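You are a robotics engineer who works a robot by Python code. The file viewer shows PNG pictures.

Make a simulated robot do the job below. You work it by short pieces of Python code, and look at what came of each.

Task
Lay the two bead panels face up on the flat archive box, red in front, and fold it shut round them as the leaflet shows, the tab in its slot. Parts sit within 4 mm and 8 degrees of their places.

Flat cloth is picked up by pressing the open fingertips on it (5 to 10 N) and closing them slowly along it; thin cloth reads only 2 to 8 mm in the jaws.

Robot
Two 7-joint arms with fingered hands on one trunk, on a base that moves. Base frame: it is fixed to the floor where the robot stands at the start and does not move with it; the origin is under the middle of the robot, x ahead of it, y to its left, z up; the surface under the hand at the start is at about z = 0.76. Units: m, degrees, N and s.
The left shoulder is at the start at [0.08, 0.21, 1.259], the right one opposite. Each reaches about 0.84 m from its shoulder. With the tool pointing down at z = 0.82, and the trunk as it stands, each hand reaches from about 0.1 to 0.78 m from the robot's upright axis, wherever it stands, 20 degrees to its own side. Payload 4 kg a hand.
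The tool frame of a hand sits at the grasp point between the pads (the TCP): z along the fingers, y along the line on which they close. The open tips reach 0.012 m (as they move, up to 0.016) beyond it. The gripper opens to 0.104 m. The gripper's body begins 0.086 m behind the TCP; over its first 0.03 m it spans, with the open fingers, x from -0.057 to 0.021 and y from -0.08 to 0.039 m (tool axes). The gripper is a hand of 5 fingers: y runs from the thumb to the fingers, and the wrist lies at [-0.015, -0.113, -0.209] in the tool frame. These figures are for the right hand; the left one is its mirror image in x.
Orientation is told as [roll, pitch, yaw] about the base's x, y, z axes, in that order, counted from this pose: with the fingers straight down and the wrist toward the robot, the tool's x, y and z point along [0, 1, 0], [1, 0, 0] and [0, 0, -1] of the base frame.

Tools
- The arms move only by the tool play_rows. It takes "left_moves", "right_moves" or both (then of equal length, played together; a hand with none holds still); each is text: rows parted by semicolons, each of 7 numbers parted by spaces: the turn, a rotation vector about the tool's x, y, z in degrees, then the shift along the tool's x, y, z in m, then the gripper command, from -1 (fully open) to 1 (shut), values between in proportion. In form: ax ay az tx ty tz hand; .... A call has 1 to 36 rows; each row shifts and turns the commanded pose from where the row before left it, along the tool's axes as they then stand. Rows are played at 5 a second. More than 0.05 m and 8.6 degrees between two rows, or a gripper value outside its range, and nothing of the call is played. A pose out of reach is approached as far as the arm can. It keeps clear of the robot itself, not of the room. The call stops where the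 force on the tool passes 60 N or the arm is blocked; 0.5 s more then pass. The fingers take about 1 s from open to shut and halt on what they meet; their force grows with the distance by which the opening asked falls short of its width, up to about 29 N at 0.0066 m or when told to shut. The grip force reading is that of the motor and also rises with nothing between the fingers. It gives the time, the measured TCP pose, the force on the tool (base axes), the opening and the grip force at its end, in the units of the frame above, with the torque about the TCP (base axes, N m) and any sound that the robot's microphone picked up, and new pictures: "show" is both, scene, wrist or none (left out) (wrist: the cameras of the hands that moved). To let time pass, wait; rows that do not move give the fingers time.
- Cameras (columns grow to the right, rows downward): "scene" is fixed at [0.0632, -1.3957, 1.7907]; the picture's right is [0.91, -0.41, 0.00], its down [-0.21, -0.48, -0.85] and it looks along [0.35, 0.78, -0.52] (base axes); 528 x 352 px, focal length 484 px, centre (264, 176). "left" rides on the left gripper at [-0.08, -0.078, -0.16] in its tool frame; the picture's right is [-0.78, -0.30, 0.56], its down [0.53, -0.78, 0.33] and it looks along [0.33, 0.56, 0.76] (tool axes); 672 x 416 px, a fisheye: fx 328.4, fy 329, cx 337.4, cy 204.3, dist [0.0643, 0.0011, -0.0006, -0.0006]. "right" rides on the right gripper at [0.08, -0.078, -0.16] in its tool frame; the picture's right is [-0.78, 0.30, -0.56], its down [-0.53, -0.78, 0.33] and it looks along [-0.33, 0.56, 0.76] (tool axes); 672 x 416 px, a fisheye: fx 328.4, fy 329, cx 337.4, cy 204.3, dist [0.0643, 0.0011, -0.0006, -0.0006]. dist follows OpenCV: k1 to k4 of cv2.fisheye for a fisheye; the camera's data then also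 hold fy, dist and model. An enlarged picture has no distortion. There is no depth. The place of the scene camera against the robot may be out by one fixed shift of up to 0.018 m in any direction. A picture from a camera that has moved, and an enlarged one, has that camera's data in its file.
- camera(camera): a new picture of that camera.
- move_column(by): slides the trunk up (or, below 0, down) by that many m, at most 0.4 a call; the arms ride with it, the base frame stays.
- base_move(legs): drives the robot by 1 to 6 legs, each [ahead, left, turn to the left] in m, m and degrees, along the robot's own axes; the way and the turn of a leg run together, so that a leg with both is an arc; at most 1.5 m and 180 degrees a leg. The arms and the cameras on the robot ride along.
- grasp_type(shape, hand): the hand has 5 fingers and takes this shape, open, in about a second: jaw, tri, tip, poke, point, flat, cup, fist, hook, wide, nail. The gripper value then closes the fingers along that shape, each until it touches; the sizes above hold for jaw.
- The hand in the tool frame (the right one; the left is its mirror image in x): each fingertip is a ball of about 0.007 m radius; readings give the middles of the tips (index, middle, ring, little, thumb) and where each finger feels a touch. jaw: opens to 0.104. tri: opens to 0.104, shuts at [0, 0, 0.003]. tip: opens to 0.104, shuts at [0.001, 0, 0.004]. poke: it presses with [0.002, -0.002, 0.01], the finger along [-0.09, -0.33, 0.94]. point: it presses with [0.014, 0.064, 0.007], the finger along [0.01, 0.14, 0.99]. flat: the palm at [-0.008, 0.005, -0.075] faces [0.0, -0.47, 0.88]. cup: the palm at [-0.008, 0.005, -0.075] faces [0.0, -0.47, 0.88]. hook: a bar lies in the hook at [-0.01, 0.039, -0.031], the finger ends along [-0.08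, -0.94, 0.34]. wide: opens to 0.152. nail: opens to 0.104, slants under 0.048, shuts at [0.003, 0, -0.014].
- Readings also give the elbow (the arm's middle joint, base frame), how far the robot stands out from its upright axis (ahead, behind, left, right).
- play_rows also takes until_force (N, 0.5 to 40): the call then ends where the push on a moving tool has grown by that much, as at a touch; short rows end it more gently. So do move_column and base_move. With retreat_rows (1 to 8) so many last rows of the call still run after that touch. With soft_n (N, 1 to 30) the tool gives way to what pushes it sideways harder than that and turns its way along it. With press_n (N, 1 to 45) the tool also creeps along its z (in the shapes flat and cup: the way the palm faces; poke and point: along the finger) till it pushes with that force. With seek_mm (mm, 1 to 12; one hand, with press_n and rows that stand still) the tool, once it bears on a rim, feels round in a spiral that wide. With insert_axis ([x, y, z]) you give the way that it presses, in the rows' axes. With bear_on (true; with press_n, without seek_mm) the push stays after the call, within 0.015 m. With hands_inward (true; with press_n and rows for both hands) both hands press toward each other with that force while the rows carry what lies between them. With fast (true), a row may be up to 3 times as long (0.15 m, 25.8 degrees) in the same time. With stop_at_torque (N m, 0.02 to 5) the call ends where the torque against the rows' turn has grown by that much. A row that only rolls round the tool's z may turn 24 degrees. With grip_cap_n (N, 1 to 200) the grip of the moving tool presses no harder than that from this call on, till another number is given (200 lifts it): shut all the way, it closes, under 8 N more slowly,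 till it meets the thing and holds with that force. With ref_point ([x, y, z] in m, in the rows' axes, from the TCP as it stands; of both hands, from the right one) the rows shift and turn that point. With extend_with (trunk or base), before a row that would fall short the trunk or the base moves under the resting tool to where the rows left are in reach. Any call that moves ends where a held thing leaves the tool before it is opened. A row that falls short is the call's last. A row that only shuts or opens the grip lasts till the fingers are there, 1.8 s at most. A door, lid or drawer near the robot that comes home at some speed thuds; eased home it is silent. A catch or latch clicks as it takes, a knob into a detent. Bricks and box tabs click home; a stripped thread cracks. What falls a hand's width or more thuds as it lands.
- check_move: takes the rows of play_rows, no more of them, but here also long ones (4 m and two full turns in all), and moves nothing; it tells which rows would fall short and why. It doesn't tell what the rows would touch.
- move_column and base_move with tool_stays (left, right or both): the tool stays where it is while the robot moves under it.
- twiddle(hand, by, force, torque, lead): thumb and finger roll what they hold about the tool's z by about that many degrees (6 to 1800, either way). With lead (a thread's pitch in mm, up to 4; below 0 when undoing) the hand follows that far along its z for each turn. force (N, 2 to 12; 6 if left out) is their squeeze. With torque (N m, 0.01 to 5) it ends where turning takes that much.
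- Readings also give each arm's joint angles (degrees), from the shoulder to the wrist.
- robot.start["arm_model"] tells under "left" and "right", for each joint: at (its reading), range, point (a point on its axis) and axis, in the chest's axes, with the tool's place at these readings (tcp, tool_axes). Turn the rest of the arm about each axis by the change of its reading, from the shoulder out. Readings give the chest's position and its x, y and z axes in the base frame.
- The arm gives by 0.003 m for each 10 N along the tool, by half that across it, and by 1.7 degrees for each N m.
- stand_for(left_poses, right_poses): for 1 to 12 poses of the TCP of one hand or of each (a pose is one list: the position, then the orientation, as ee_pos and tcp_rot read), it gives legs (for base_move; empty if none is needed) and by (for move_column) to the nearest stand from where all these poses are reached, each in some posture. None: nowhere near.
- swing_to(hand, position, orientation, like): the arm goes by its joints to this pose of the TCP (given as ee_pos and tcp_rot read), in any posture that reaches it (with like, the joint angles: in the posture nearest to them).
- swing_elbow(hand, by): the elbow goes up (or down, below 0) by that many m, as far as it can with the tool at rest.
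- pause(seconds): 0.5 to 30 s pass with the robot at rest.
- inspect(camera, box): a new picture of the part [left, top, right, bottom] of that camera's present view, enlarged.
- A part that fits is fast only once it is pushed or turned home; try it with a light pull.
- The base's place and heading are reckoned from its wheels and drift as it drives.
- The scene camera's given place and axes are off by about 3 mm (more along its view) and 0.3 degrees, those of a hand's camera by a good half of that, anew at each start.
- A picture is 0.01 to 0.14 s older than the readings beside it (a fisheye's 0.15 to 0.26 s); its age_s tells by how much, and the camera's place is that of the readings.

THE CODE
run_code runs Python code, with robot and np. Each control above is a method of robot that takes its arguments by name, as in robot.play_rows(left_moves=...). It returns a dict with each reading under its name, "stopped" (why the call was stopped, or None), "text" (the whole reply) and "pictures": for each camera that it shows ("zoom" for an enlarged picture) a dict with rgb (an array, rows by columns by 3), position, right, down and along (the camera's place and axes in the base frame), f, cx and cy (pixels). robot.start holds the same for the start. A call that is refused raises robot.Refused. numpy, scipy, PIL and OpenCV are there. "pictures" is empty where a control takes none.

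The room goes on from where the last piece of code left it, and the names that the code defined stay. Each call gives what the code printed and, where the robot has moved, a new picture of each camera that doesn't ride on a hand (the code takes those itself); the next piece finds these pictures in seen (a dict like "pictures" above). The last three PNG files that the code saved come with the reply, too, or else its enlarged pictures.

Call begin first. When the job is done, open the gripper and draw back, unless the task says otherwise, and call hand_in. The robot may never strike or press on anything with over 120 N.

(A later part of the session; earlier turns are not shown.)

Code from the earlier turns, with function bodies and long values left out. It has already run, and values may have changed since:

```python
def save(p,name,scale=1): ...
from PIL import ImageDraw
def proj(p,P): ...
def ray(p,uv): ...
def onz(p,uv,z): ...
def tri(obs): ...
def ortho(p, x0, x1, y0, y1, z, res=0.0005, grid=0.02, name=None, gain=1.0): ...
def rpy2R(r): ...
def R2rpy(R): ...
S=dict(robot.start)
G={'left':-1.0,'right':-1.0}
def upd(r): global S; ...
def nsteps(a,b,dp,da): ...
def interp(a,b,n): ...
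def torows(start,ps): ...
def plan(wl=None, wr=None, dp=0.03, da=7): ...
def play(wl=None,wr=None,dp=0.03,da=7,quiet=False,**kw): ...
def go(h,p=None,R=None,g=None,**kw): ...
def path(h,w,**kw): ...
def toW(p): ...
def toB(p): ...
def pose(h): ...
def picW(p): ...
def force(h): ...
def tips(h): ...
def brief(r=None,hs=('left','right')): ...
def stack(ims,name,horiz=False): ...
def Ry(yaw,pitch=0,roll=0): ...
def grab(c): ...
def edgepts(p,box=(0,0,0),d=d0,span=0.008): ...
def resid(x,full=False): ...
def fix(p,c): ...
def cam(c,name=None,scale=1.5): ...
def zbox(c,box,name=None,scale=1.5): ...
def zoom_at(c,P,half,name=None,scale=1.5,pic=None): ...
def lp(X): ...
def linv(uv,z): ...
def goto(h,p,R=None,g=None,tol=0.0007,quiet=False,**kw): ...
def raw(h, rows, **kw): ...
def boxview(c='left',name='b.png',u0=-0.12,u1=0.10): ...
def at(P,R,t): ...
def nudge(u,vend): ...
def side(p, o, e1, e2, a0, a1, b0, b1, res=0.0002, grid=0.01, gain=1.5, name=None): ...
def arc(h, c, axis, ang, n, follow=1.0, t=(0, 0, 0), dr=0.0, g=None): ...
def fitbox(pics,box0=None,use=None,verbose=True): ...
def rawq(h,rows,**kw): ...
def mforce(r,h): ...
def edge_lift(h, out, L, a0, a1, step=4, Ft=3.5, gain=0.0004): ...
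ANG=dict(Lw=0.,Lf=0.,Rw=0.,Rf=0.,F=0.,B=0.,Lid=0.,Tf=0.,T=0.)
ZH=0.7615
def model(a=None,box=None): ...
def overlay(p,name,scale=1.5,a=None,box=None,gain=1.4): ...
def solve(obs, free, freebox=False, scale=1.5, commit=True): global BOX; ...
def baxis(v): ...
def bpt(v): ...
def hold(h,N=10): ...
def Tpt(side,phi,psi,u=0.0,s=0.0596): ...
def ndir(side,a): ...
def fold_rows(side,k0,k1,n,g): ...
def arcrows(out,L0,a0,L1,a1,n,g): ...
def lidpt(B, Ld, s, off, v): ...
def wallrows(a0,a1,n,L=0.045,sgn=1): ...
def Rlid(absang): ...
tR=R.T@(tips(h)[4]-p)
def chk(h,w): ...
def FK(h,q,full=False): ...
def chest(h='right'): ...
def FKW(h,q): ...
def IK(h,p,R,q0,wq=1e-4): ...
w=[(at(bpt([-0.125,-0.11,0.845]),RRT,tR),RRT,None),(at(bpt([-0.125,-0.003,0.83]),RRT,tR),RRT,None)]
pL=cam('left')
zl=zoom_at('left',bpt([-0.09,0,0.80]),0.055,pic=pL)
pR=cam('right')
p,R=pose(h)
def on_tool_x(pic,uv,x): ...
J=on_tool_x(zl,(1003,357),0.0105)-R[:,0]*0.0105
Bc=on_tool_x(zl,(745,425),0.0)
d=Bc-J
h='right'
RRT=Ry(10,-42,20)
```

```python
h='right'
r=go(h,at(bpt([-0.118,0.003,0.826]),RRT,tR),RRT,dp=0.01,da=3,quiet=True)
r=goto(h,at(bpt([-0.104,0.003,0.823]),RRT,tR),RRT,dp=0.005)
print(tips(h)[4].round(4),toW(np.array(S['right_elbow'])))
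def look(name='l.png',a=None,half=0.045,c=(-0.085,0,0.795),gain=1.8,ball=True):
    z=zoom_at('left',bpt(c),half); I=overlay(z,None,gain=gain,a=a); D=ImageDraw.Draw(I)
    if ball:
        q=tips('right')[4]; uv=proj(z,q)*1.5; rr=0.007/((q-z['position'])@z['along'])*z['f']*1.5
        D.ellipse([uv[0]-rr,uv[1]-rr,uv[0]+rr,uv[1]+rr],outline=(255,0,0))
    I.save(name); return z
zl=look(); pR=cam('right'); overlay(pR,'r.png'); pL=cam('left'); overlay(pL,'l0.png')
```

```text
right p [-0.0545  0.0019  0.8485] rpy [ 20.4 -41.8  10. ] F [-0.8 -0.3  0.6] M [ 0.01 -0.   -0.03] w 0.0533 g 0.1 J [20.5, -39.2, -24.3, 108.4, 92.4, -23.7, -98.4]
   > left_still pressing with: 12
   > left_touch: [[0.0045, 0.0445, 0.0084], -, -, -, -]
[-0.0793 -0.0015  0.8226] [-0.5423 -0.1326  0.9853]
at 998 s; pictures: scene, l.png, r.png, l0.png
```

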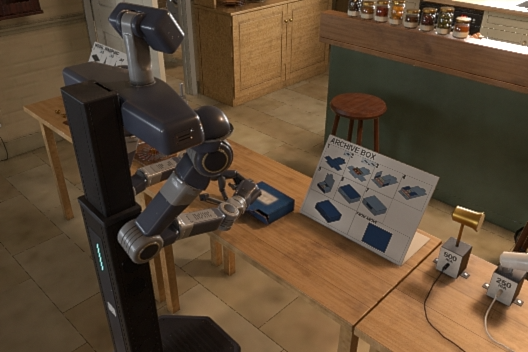

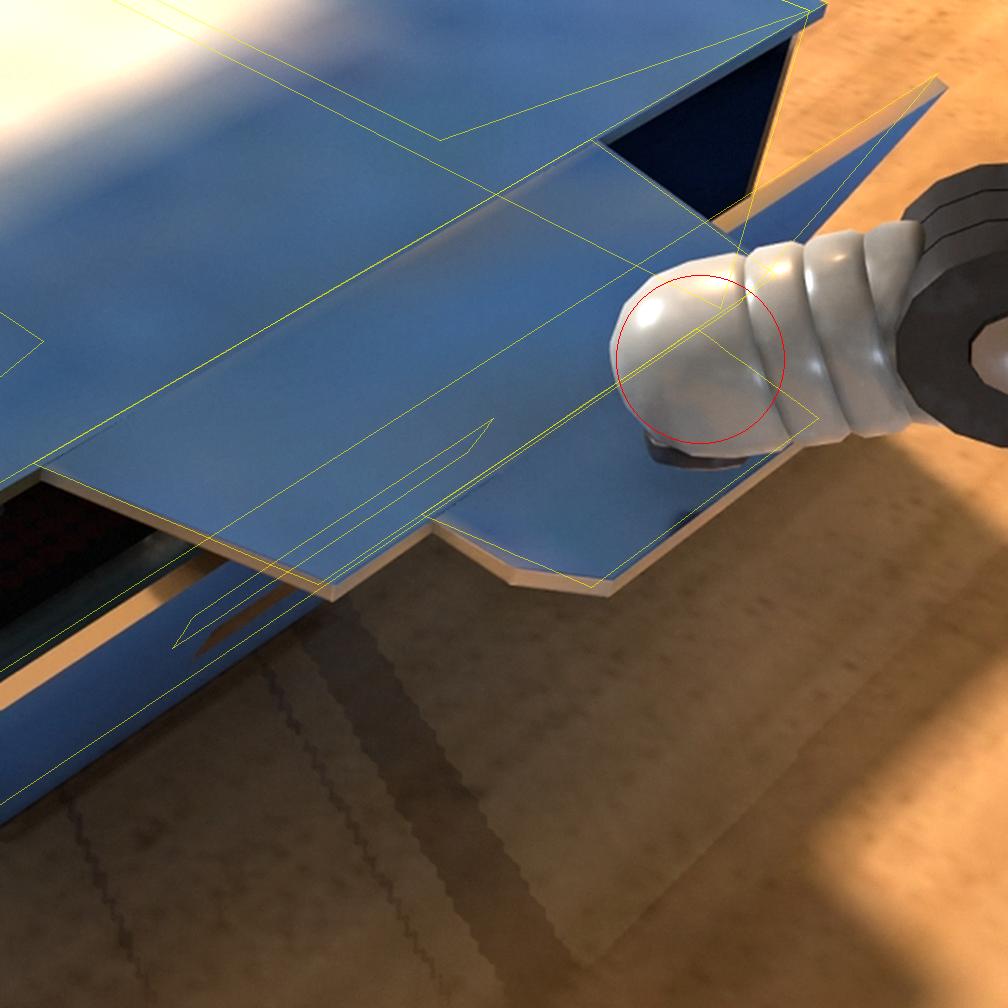

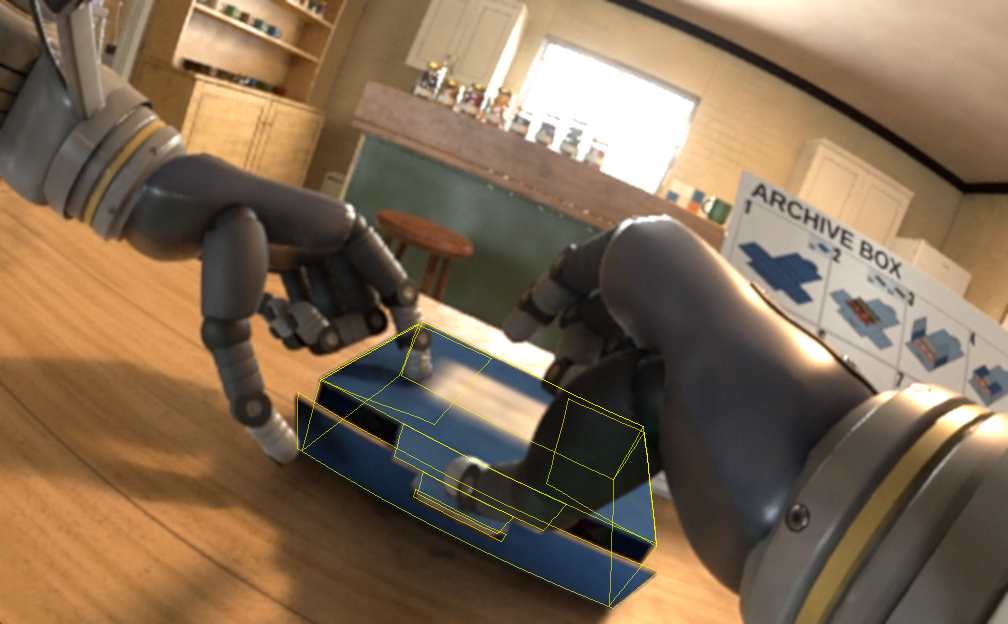

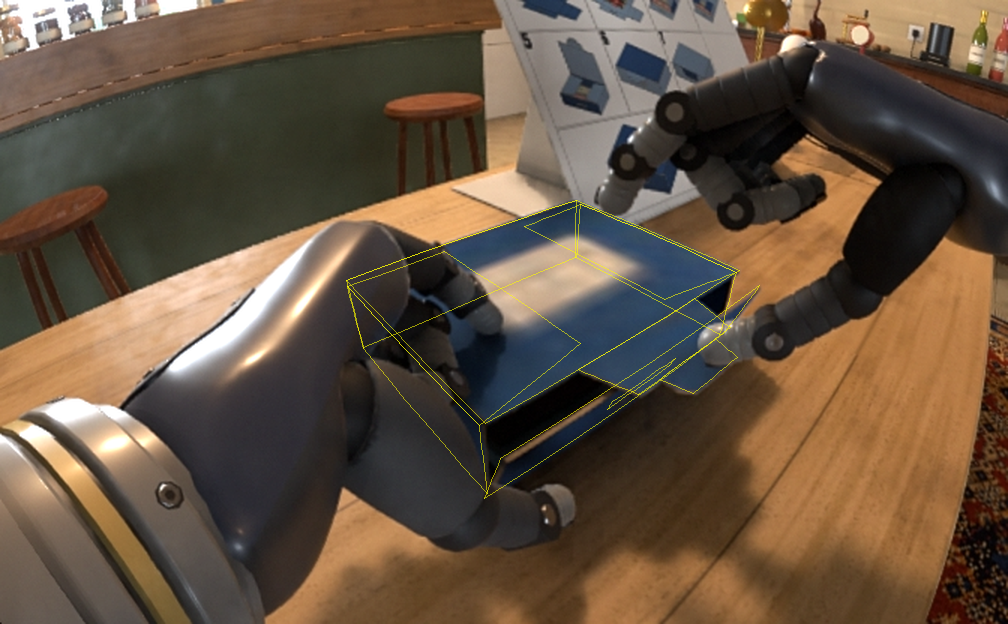

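```python
h='right'
def Hf_(B=None,Ld=None):
    B=ANG['B'] if B is None else B; Ld=ANG['Lid'] if Ld is None else Ld
    b=np.radians(B); t=np.radians(B+Ld); return np.array([0.0657+0.0468*np.cos(b)+0.1347*np.cos(t),0.0468*np.sin(b)+0.1347*np.sin(t)])
def ballT(gam,th,s=0.0105,off=None,v=0.003):
    off=np.interp(th,[50,90],[0.0102,0.0085]) if off is None else off
    g=np.radians(gam); t=np.radians(th)
    q=Hf_()+0.0259*np.array([-np.cos(g),-np.sin(g)])+s*np.array([-np.cos(t),-np.sin(t)])+off*np.array([-np.sin(t),np.cos(t)])
    return bpt([q[0],v,ZH+q[1]])
def step(P,n=4,Rr=None,**kw):
    Rr=RRT if Rr is None else Rr
    p,R=pose('right'); d=at(P,Rr,tR)-p
    r=rawq('right',[(d/n,G['right'])]*n+[((0,0,0),G['right'])]*3,**kw)
    print('ball',(tips('right')[4]-bpt([0,0,ZH])).round(4),'FR',mforce(r,'right').round(1),'FL',mforce(r,'left').round(1),'touch',r.get('right_touch'),r['stopped'] or '',[l for l in r['text'].split('\n') if 'sound' in l or 'heard' in l or 'click' in l])
    return r
for gam,th in ((8,8),(16,16),(16,30),(16,45)):
    r=step(ballT(gam,th))
zl=look(a=dict(Tf=16,T=29)); pR=cam('right'); overlay(pR,'r.png',a=dict(Tf=16,T=29))
```

```text
ball [-0.1048  0.0036  0.0544] FR [ 0.2 -0.1 -0.1] FL [ 0.5 -1.  11.3] touch None  []
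ball [-0.1074  0.0033  0.0454] FR [0.2 0.2 1.4] FL [-0.3 -0.5 11.8] touch [None, None, None, None, [-0.0062, -0.0394, 0.0109]]  []
ball [-0.108   0.0018  0.044 ] FR [-0.4 -0.1  1.2] FL [-0.3 -0.4 12. ] touch [None, None, None, None, [-0.0055, -0.0394, 0.0112]]  []
ball [-0.1082  0.003   0.0388] FR [-0.7  0.   1.5] FL [ 0.4 -0.5 11.9] touch [None, None, None, None, [-0.0044, -0.0393, 0.0111]]  []
at 1005 s; pictures: scene, l.png, r.png
```

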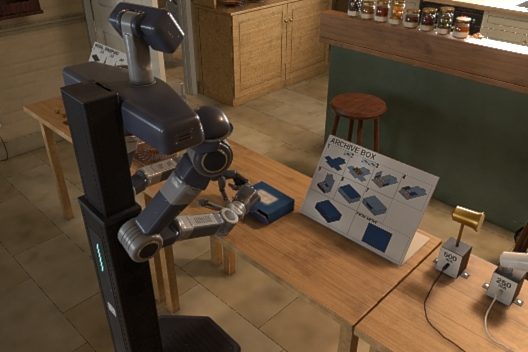

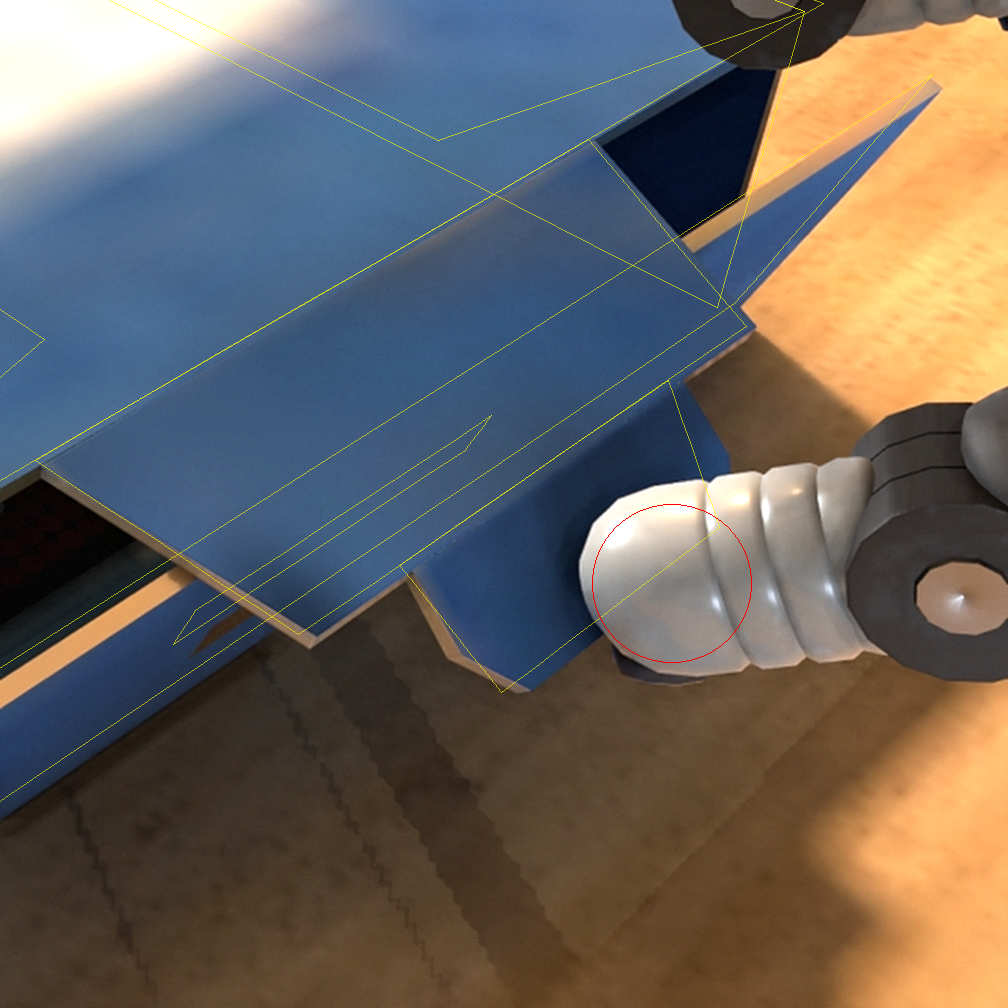

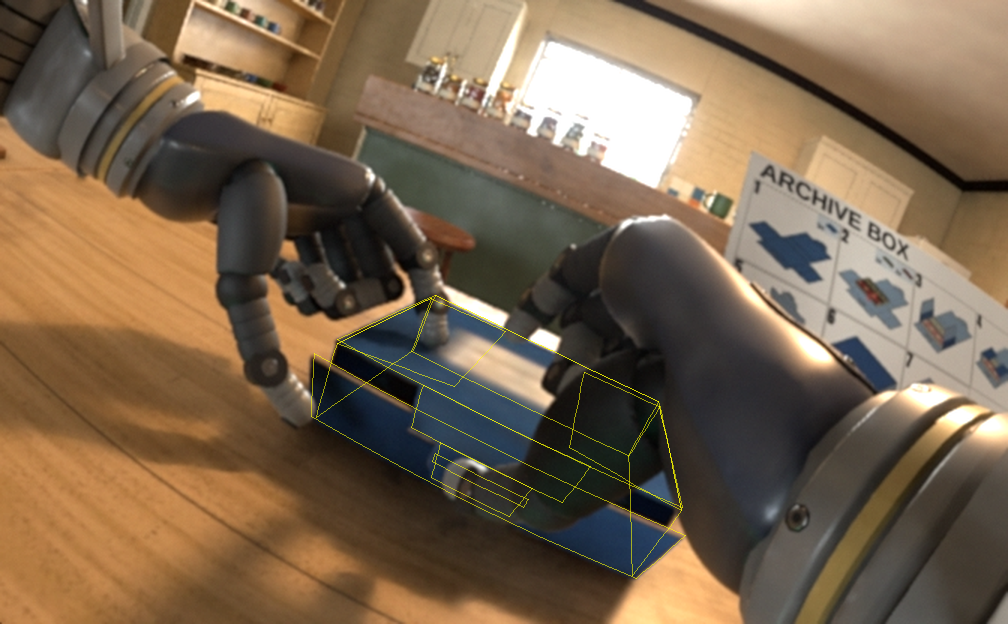

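```python
for gam,th in ((16,60),(16,75),(16,90),(16,103)):
    r=step(ballT(gam,th,s=0.0095))
zl=look(a=dict(Tf=16,T=87)); pR=cam('right'); overlay(pR,'r.png',a=dict(Tf=16,T=87))
```

```text
ball [-0.1053  0.0043  0.0355] FR [-1.1 -0.1  1. ] FL [ 0.2 -0.1 12. ] touch [None, None, None, None, [-0.0034, -0.0352, 0.0093]]  []
ball [-0.1066  0.0005  0.0325] FR [-0.9  0.5  1.6] FL [-0.  -0.6 11.5] touch [None, None, None, None, [-0.0028, -0.0337, 0.0096]]  []
ball [-0.1035  0.003   0.0321] FR [-1.5 -1.   0.4] FL [ 0.9 -0.5 11.6] touch [None, None, None, None, [-0.0028, -0.0319, 0.007]]  []
ball [-0.097   0.0048  0.0277] FR [-1.9 -0.5  0.2] FL [ 0.6 -0.1 11.6] touch [None, None, None, None, [-0.0016, -0.03, 0.005]]  []
at 1013 s; pictures: scene, l.png, r.png
```

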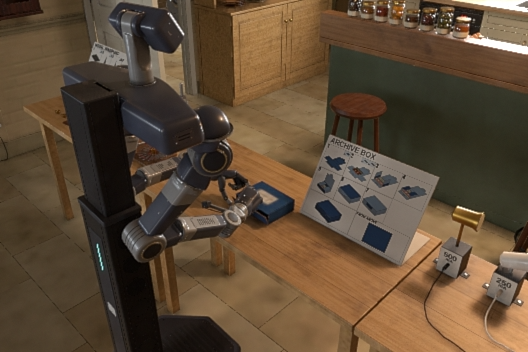

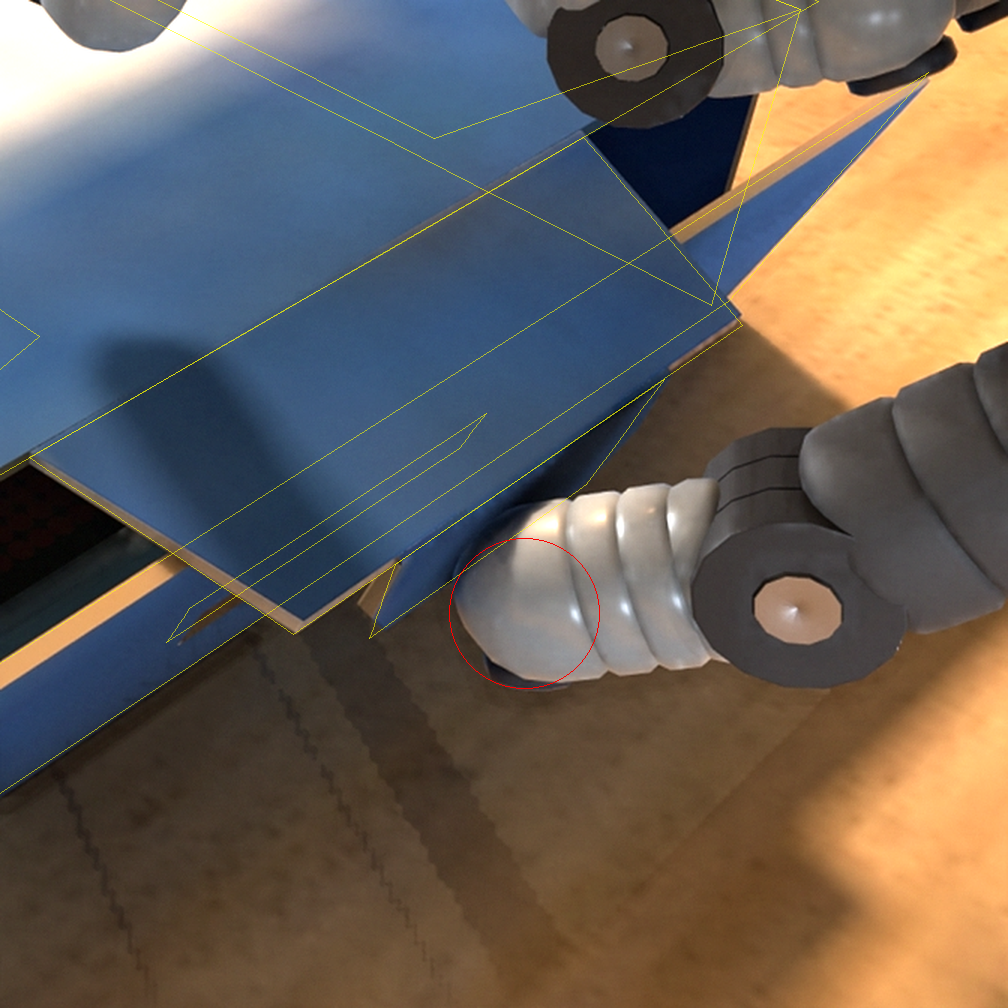

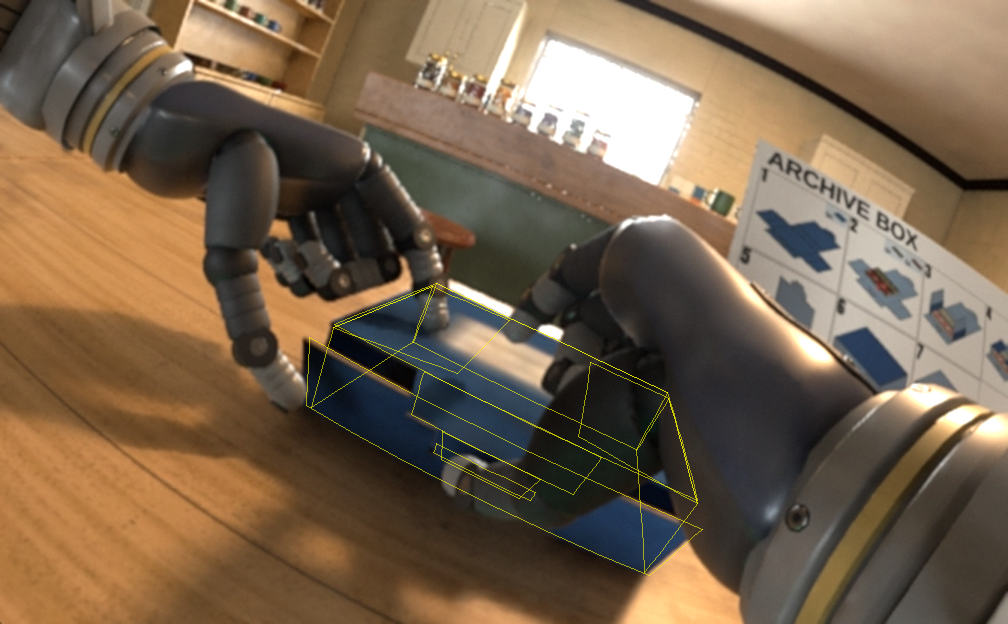

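```python
for gam,th in ((16,114),(15,124),(14,133)):
    r=step(ballT(gam,th,s=0.0105,off=0.008))
zl=look(a=dict(Tf=14,T=119)); zr=zoom_at('right',bpt([-0.085,0.01,0.795]),0.04); overlay(zr,'r.png',a=dict(Tf=14,T=119),gain=2.5)
```

```text
ball [-0.0961  0.0044  0.0261] FR [-1.5  0.   0.5] FL [ 1.  -0.  12.2] touch [None, None, None, None, [-0.0005, -0.0299, 0.0054]]  []
ball [-0.0949  0.0034  0.0278] FR [-1.4  0.5 -0.1] FL [ 0.1  0.2 12.1] touch [None, None, None, None, [-0.0009, -0.0299, 0.0046]]  []
ball [-0.092   0.0024  0.0262] FR [-1.1  0.1  0.2] FL [ 1.3 -0.5 11.4] touch [None, None, None, None, [0.0, -0.0295, 0.004]]  []
at 1018 s; pictures: scene, l.png, r.png
```

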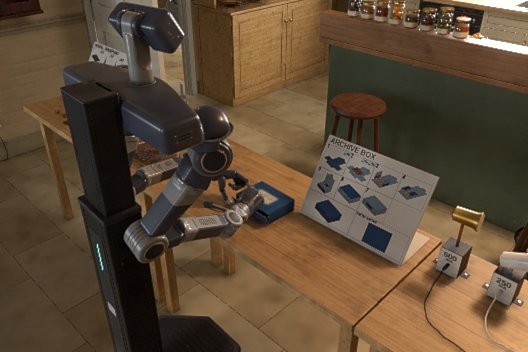

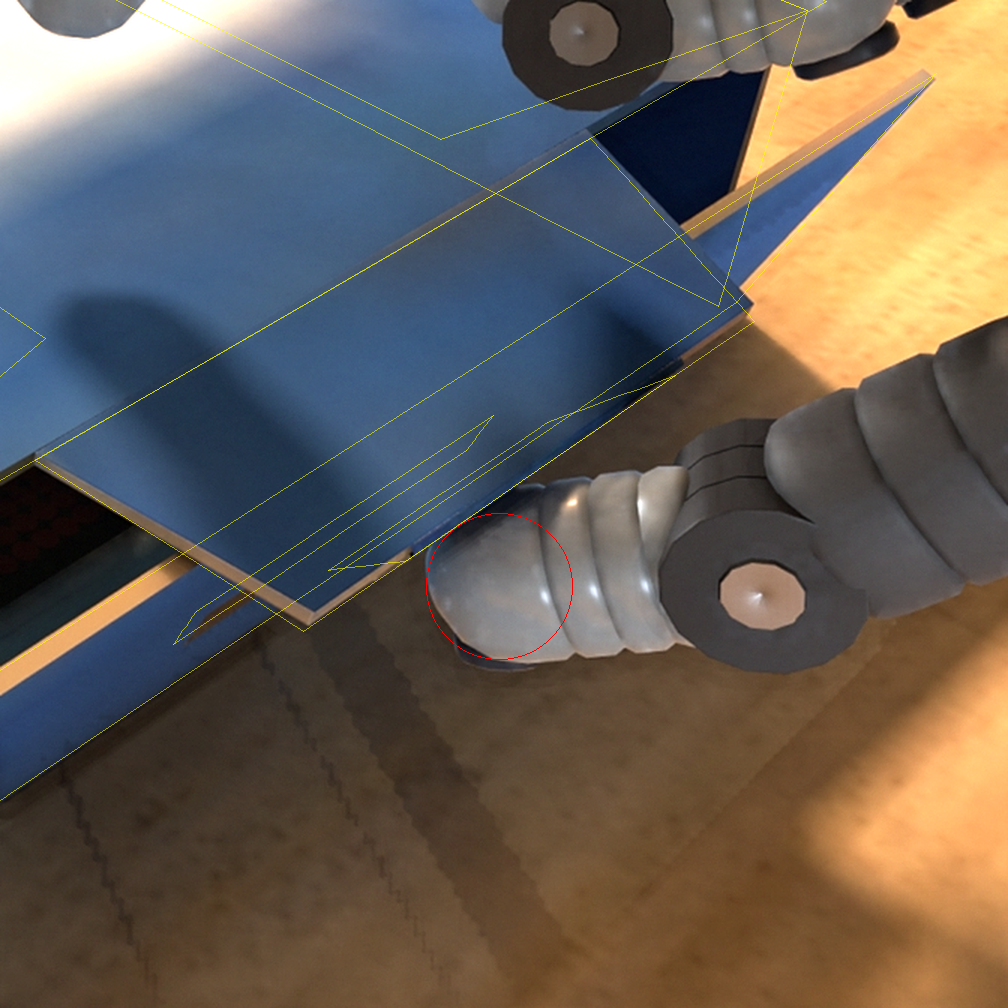

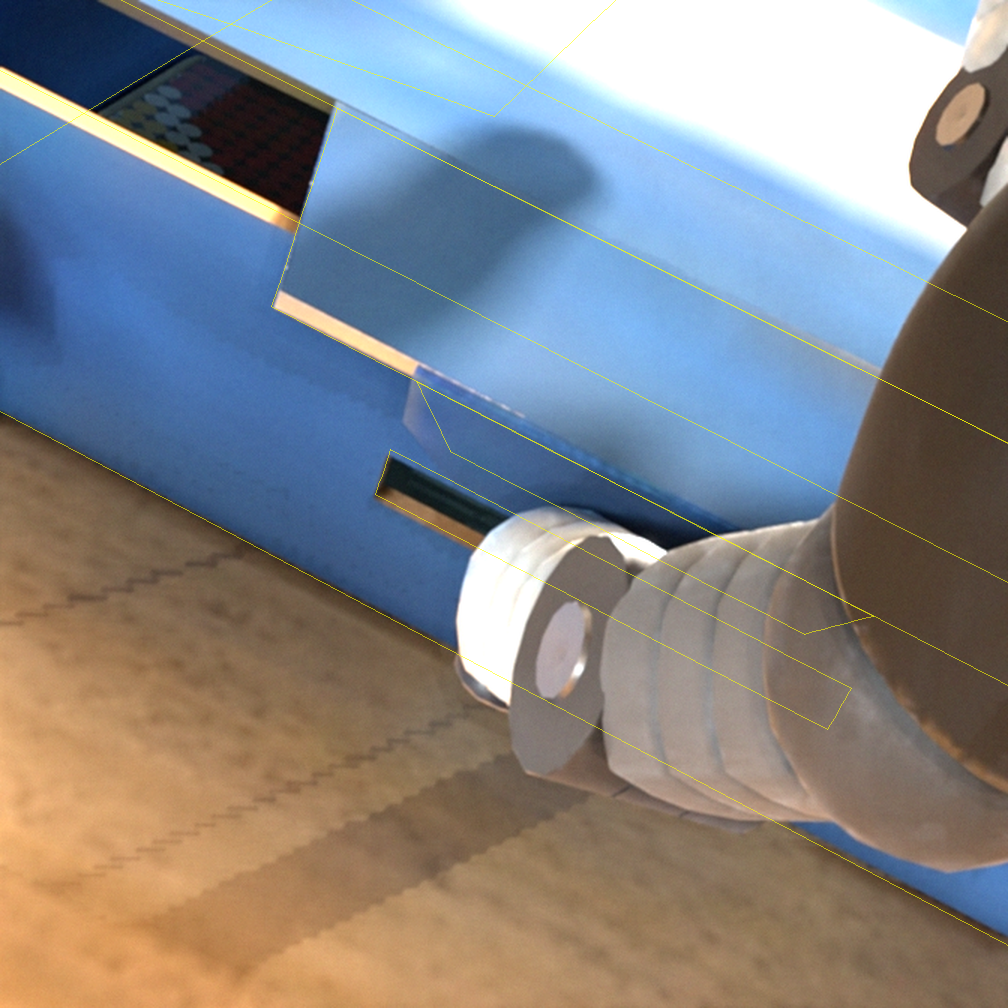

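```python
h='right'
r=rawq(h,[((0.0005,0,0),G[h])]*2+[((0,0,0),G[h])]*3); print(mforce(r,h),tips(h)[4]-bpt([0,0,ZH]))
r=upd(robot.pause(seconds=30)); print(mforce(r,h),mforce(r,'left'))
zr=zoom_at('right',bpt([-0.085,0.01,0.795]),0.04); overlay(zr,'r0.png',a=dict(Tf=13,T=122),gain=2.5)
r=rawq(h,[((-0.002,0,0),G[h])]*4+[((-0.004,-0.002,0),G[h])]*4+[((0,0,0),G[h])]*3)
r=upd(robot.pause(seconds=4))
zl=look(a=dict(Tf=6,T=98)); zr=zoom_at('right',bpt([-0.085,0.01,0.795]),0.04); overlay(zr,'r.png',a=dict(Tf=6,T=98),gain=2.5)
```

```text
[-1.3436  0.3652 -0.37  ] [-0.0917  0.0027  0.027 ]
[-0.6008  0.0639 -0.3   ] [ 0.5722 -0.1177 11.96  ]
at 1055 s; pictures: scene, r0.png, l.png, r.png
```

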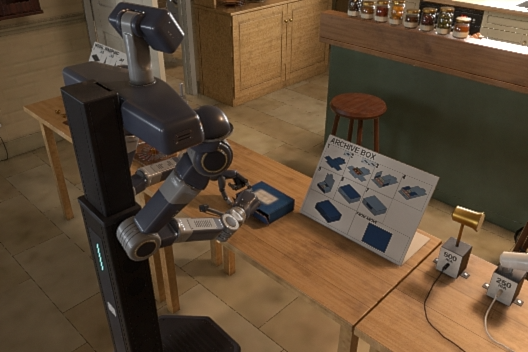

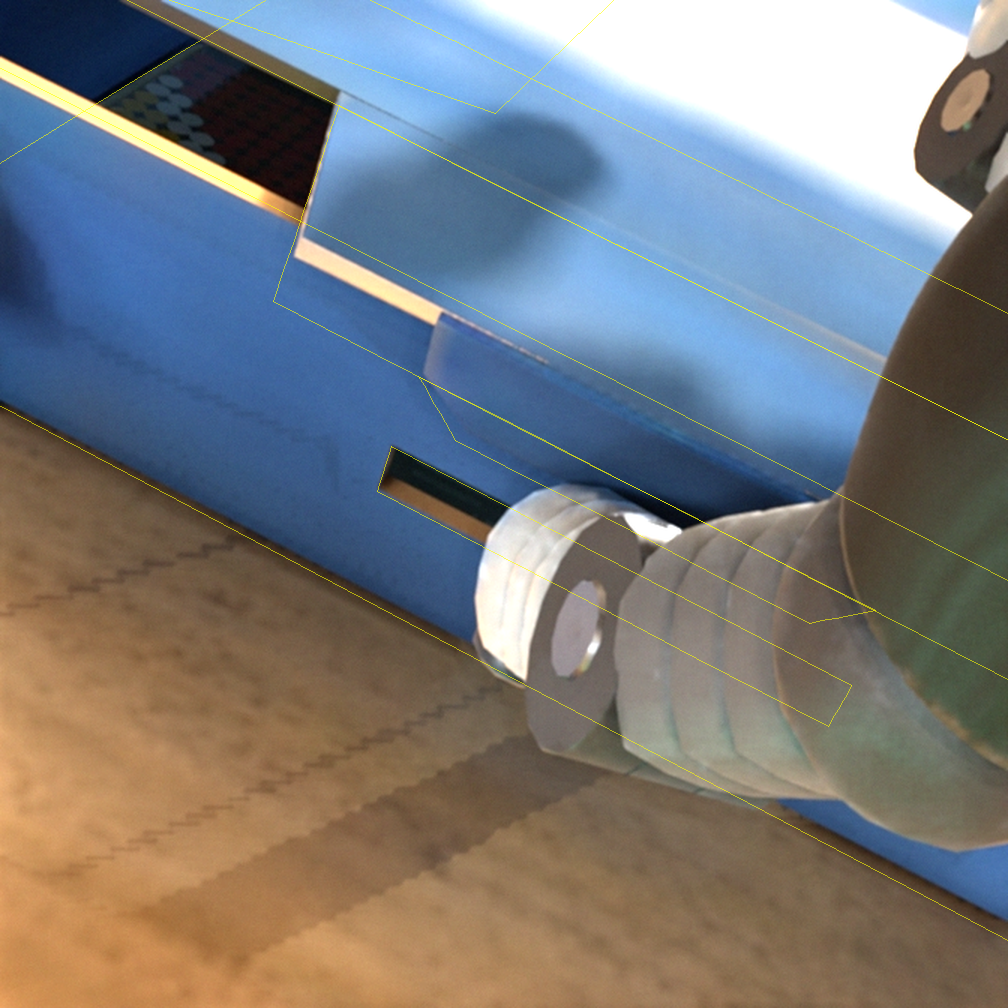

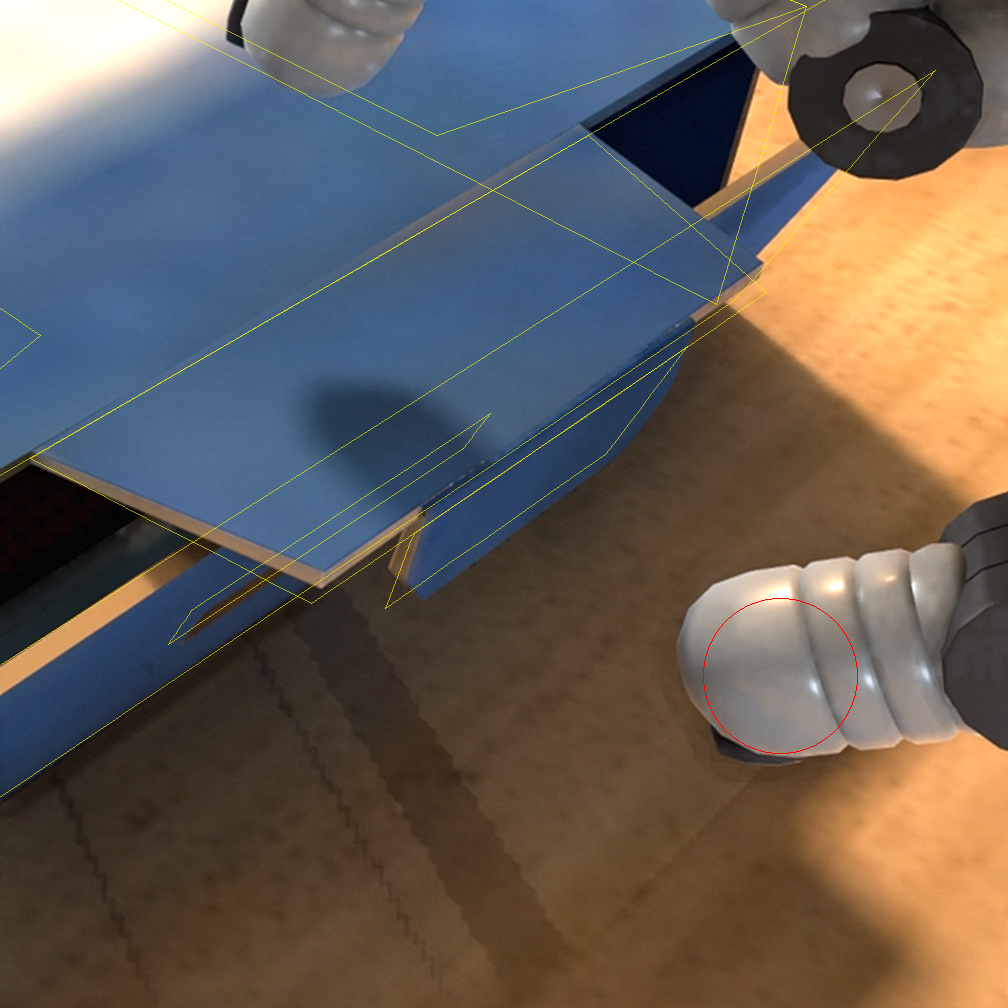

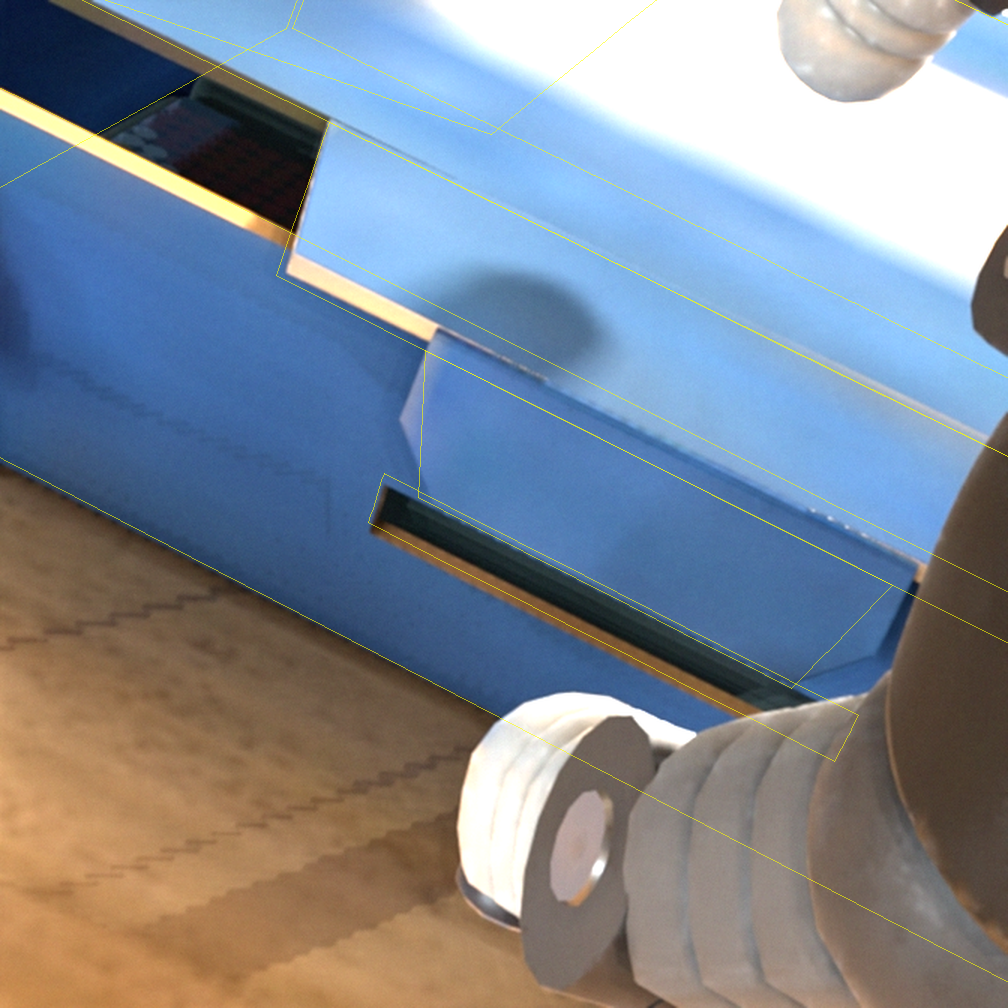

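```python
ANG.update(Tf=2,T=92)
solve([(zl,{'Tf0l':(36,457),'Tf1l':(320,578),'T0l':(418,514),'T1l':(421,594),'Tf0r':(588,130),'Tf1r':(762,268),'T1r':(632,438)}),
       (zr,{'Tf0l':(330,122),'Tf1l':(292,262),'T0l':(434,338),'T1l':(426,486),'T1r':(790,676),'T0r':(914,578)})],['B','Lid','Tf','T'],commit=False)
# the tab's direction alone, from each camera
def dirang(pic,a,b,v0,v1):
    out=[]
    for uv,v in ((a,v0),(b,v1)):
        d=ray(pic,np.array(uv)/1.5); o=pic['position']; n=baxis([0,1,0]); t=((bpt([0,v,0])-o)@n)/(d@n); out.append(o+t*d-bpt([0,0,ZH]))
    d=out[1]-out[0]; return out[0].round(4),out[1].round(4),round(np.degrees(np.arctan2(-d[2],-d[0])),1),round(np.hypot(d[0],d[2]),4)
print('flap',dirang(zl,(36,457),(320,578),0.0415,0.034))
print('tab straight part',dirang(zl,(414,515),(393,570),0.0205,0.0205))
print('tab',dirang(zl,(414,515),(420,593),0.0205,0.016))
```

```text
{'B': 88.2, 'Lid': 91.6, 'Tf': 1.3, 'T': 95.5} box [ 0.025  -0.0029] -0.01 res mm [0.4 0.5 0.2 1.6 0.4 1.2 1.1 0.2 1.1 1.  0.6 0.6 1.5]
flap (array([-0.0681,  0.0415,  0.0476]), array([-0.0936,  0.034 ,  0.0476]), np.float64(0.1), np.float64(0.0255))
tab straight part (array([-0.0928,  0.0205,  0.0462]), array([-0.0919,  0.0205,  0.039 ]), np.float64(97.6), np.float64(0.0072))
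tab (array([-0.0928,  0.0205,  0.0462]), array([-0.0923,  0.016 ,  0.0337]), np.float64(92.6), np.float64(0.0125))
at 1055 s; pictures: none, as the robot has not moved
```

```python
ANG.update(Tf=1,T=95)
h='left'
def ti_of(g): return np.array([np.interp(g,[-0.35,-0.15,0.08],[-0.0004,-0.0003,-0.001]),np.interp(g,[-0.35,-0.22,-0.15,0.08,1],[0.0419,0.0386,0.037,0.031,0.007]),np.interp(g,[-0.42,-0.35,-0.22,-0.15,0.08],[0.0035,0.0026,-0.0022,-0.005,-0.0135])])
def lstate(r):
    tp=tips('left')-bpt([0,0,ZH]); f=mforce(r,'left')
    print('g',round(G['left'],2),'w',S['left_width'],'idx',tp[0].round(4),'thumb',tp[4].round(4),'F',f.round(1),'grip',S['left_grasp_force'],'touch',[None if t is None else np.round(t,4).tolist() for t in (r.get('left_touch') or [None]*5)][::4],r['stopped'] or '')
    return f
r=upd(robot.pause(seconds=0.6)); f=lstate(r)
for g1 in (-0.28,-0.21,-0.14,-0.07):
    p,R=pose(h); d=-R@(ti_of(g1)-ti_of(G[h]))+np.array([-0.0003,0,np.clip((f[2]-8)*0.0003,-0.001,0.001)])
    r=rawq(h,[(d,g1)]+[((0,0,0),g1)]*4); f=lstate(r)
zr=zoom_at('right',bpt([-0.07,0.04,0.795]),0.06); overlay(zr,'r.png',gain=2.)
zl=look(half=0.06,c=(-0.08,0.02,0.795))
```

```text
g -0.35 w 0.0704 idx [-0.0223  0.0551  0.0527] thumb [-0.0971  0.0831  0.0238] F [ 0.1  0.5 11.7] grip 0.2 touch [[0.0052, 0.0447, 0.0083], None] 
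g -0.28 w 0.0707 idx [-0.0231  0.0563  0.0541] thumb [-0.0793  0.076   0.0309] F [ 2.8  2.7 12.8] grip 11.9 touch [[0.0042, 0.0416, 0.0088], [0.0021, -0.0187, 0.0013]] 
g -0.21 w 0.0699 idx [-0.0222  0.0552  0.0537] thumb [-0.077   0.0745  0.0317] F [ 1.9  4.  14.2] grip 11.9 touch [[0.0027, 0.0391, 0.0088], [0.002, -0.0205, 0.0027]] 
g -0.14 w 0.0698 idx [-0.0223  0.053   0.0537] thumb [-0.0748  0.0726  0.0313] F [ 1.3  5.1 15.2] grip 11.5 touch [[0.0025, 0.0369, 0.0081], [0.0022, -0.0194, 0.0021]] 
g -0.07 w 0.0701 idx [-0.0241  0.0512  0.0526] thumb [-0.0756  0.0697  0.0306] F [ 1.1  6.  16.3] grip 12.2 touch [[0.0035, 0.0346, 0.0093], [0.0019, -0.0202, 0.0017]]
at 1061 s; pictures: scene, r.png, l.png
```

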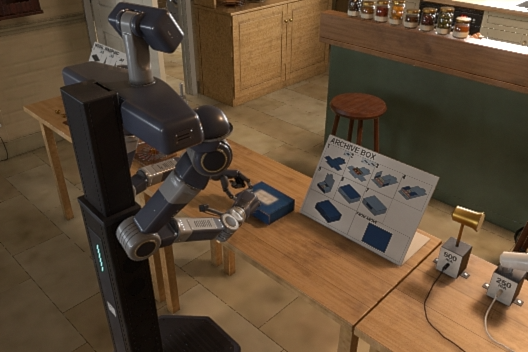

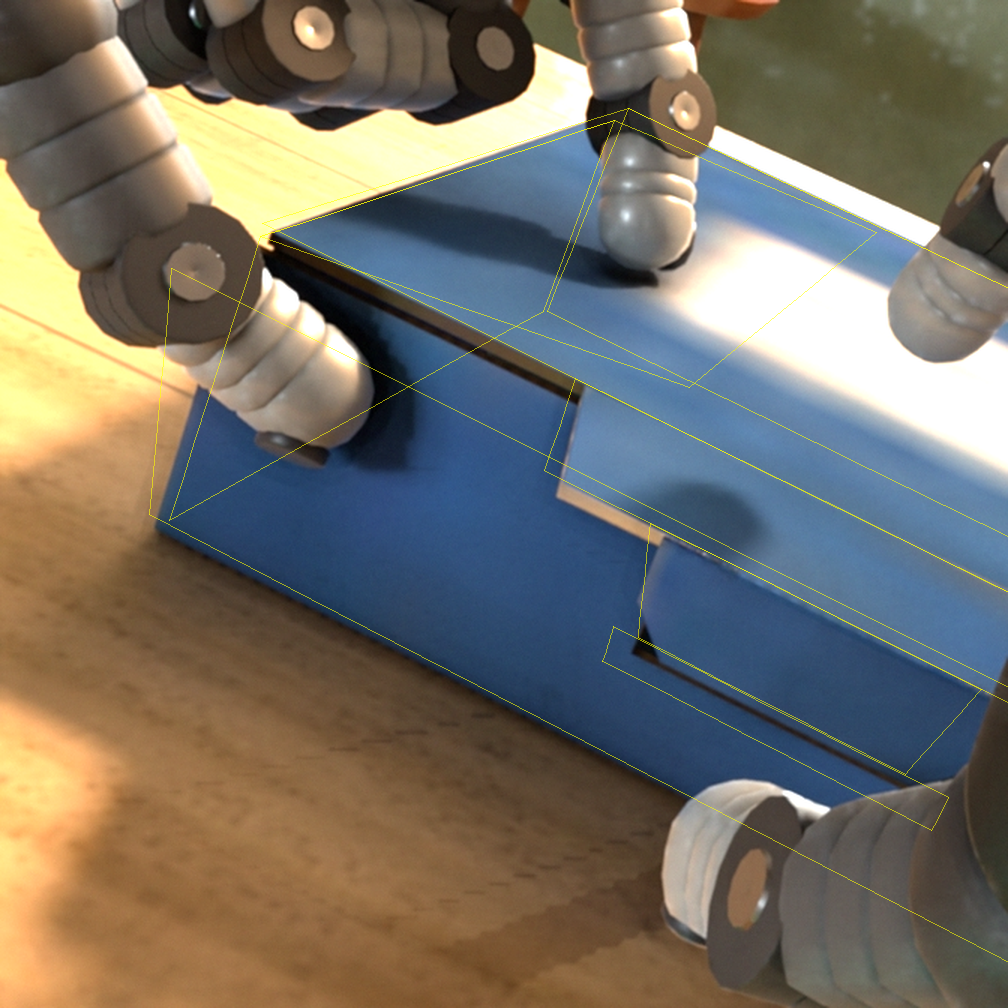

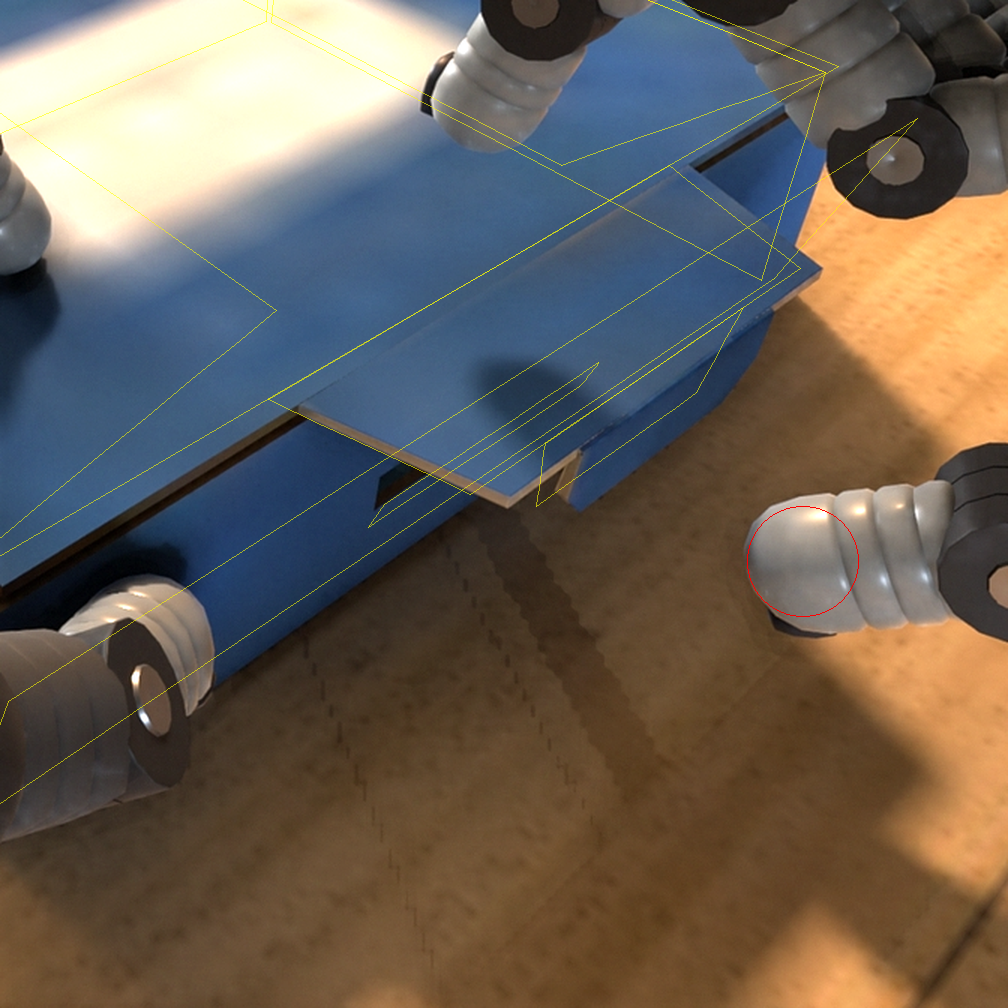

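```python
h='left'
for i in range(5):
    d=np.array([np.clip(f[0]*0.0002,-0.0008,0.0008),np.clip(f[1]*0.0002,-0.001,0.001),np.clip((f[2]-10)*0.0002,-0.001,0.001)])
    r=rawq(h,[(d,G[h])]+[((0,0,0),G[h])]*3); f=lstate(r)
    if abs(f[1])<1 and abs(f[2]-10)<2: break
ANG.update(F=90,B=90,Lid=90)
zr=zoom_at('right',bpt([-0.07,0.03,0.795]),0.07); overlay(zr,'r.png',gain=2.)
zl=look(half=0.075,c=(-0.07,-0.0,0.795))
```

```text
g -0.07 w 0.0702 idx [-0.0241  0.0511  0.0528] thumb [-0.0756  0.0698  0.0308] F [ 1.   3.7 14.9] grip 11.5 touch [[0.0029, 0.0348, 0.0089], [0.002, -0.0196, 0.0014]] 
g -0.07 w 0.0702 idx [-0.0241  0.0508  0.0528] thumb [-0.0756  0.0697  0.031 ] F [ 1.5  2.6 13.4] grip 12.0 touch [[0.0028, 0.0349, 0.0097], [0.0015, -0.0201, 0.0023]] 
g -0.07 w 0.0701 idx [-0.0245  0.0511  0.0527] thumb [-0.0759  0.07    0.0307] F [ 1.4  1.6 14. ] grip 12.1 touch [[0.0029, 0.0357, 0.0092], [0.0015, -0.0202, 0.0025]] 
g -0.07 w 0.0701 idx [-0.0245  0.0509  0.0529] thumb [-0.076   0.0698  0.0311] F [ 1.4  1.4 12.2] grip 11.8 touch [[0.0031, 0.0347, 0.009], [0.0016, -0.0207, 0.0014]] 
g -0.07 w 0.0701 idx [-0.0245  0.0508  0.0528] thumb [-0.0761  0.0697  0.0312] F [ 1.1  1.4 12.1] grip 11.7 touch [[0.0027, 0.0354, 0.0094], [0.0023, -0.0199, 0.0017]]
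at 1065 s; pictures: scene, r.png, l.png
```

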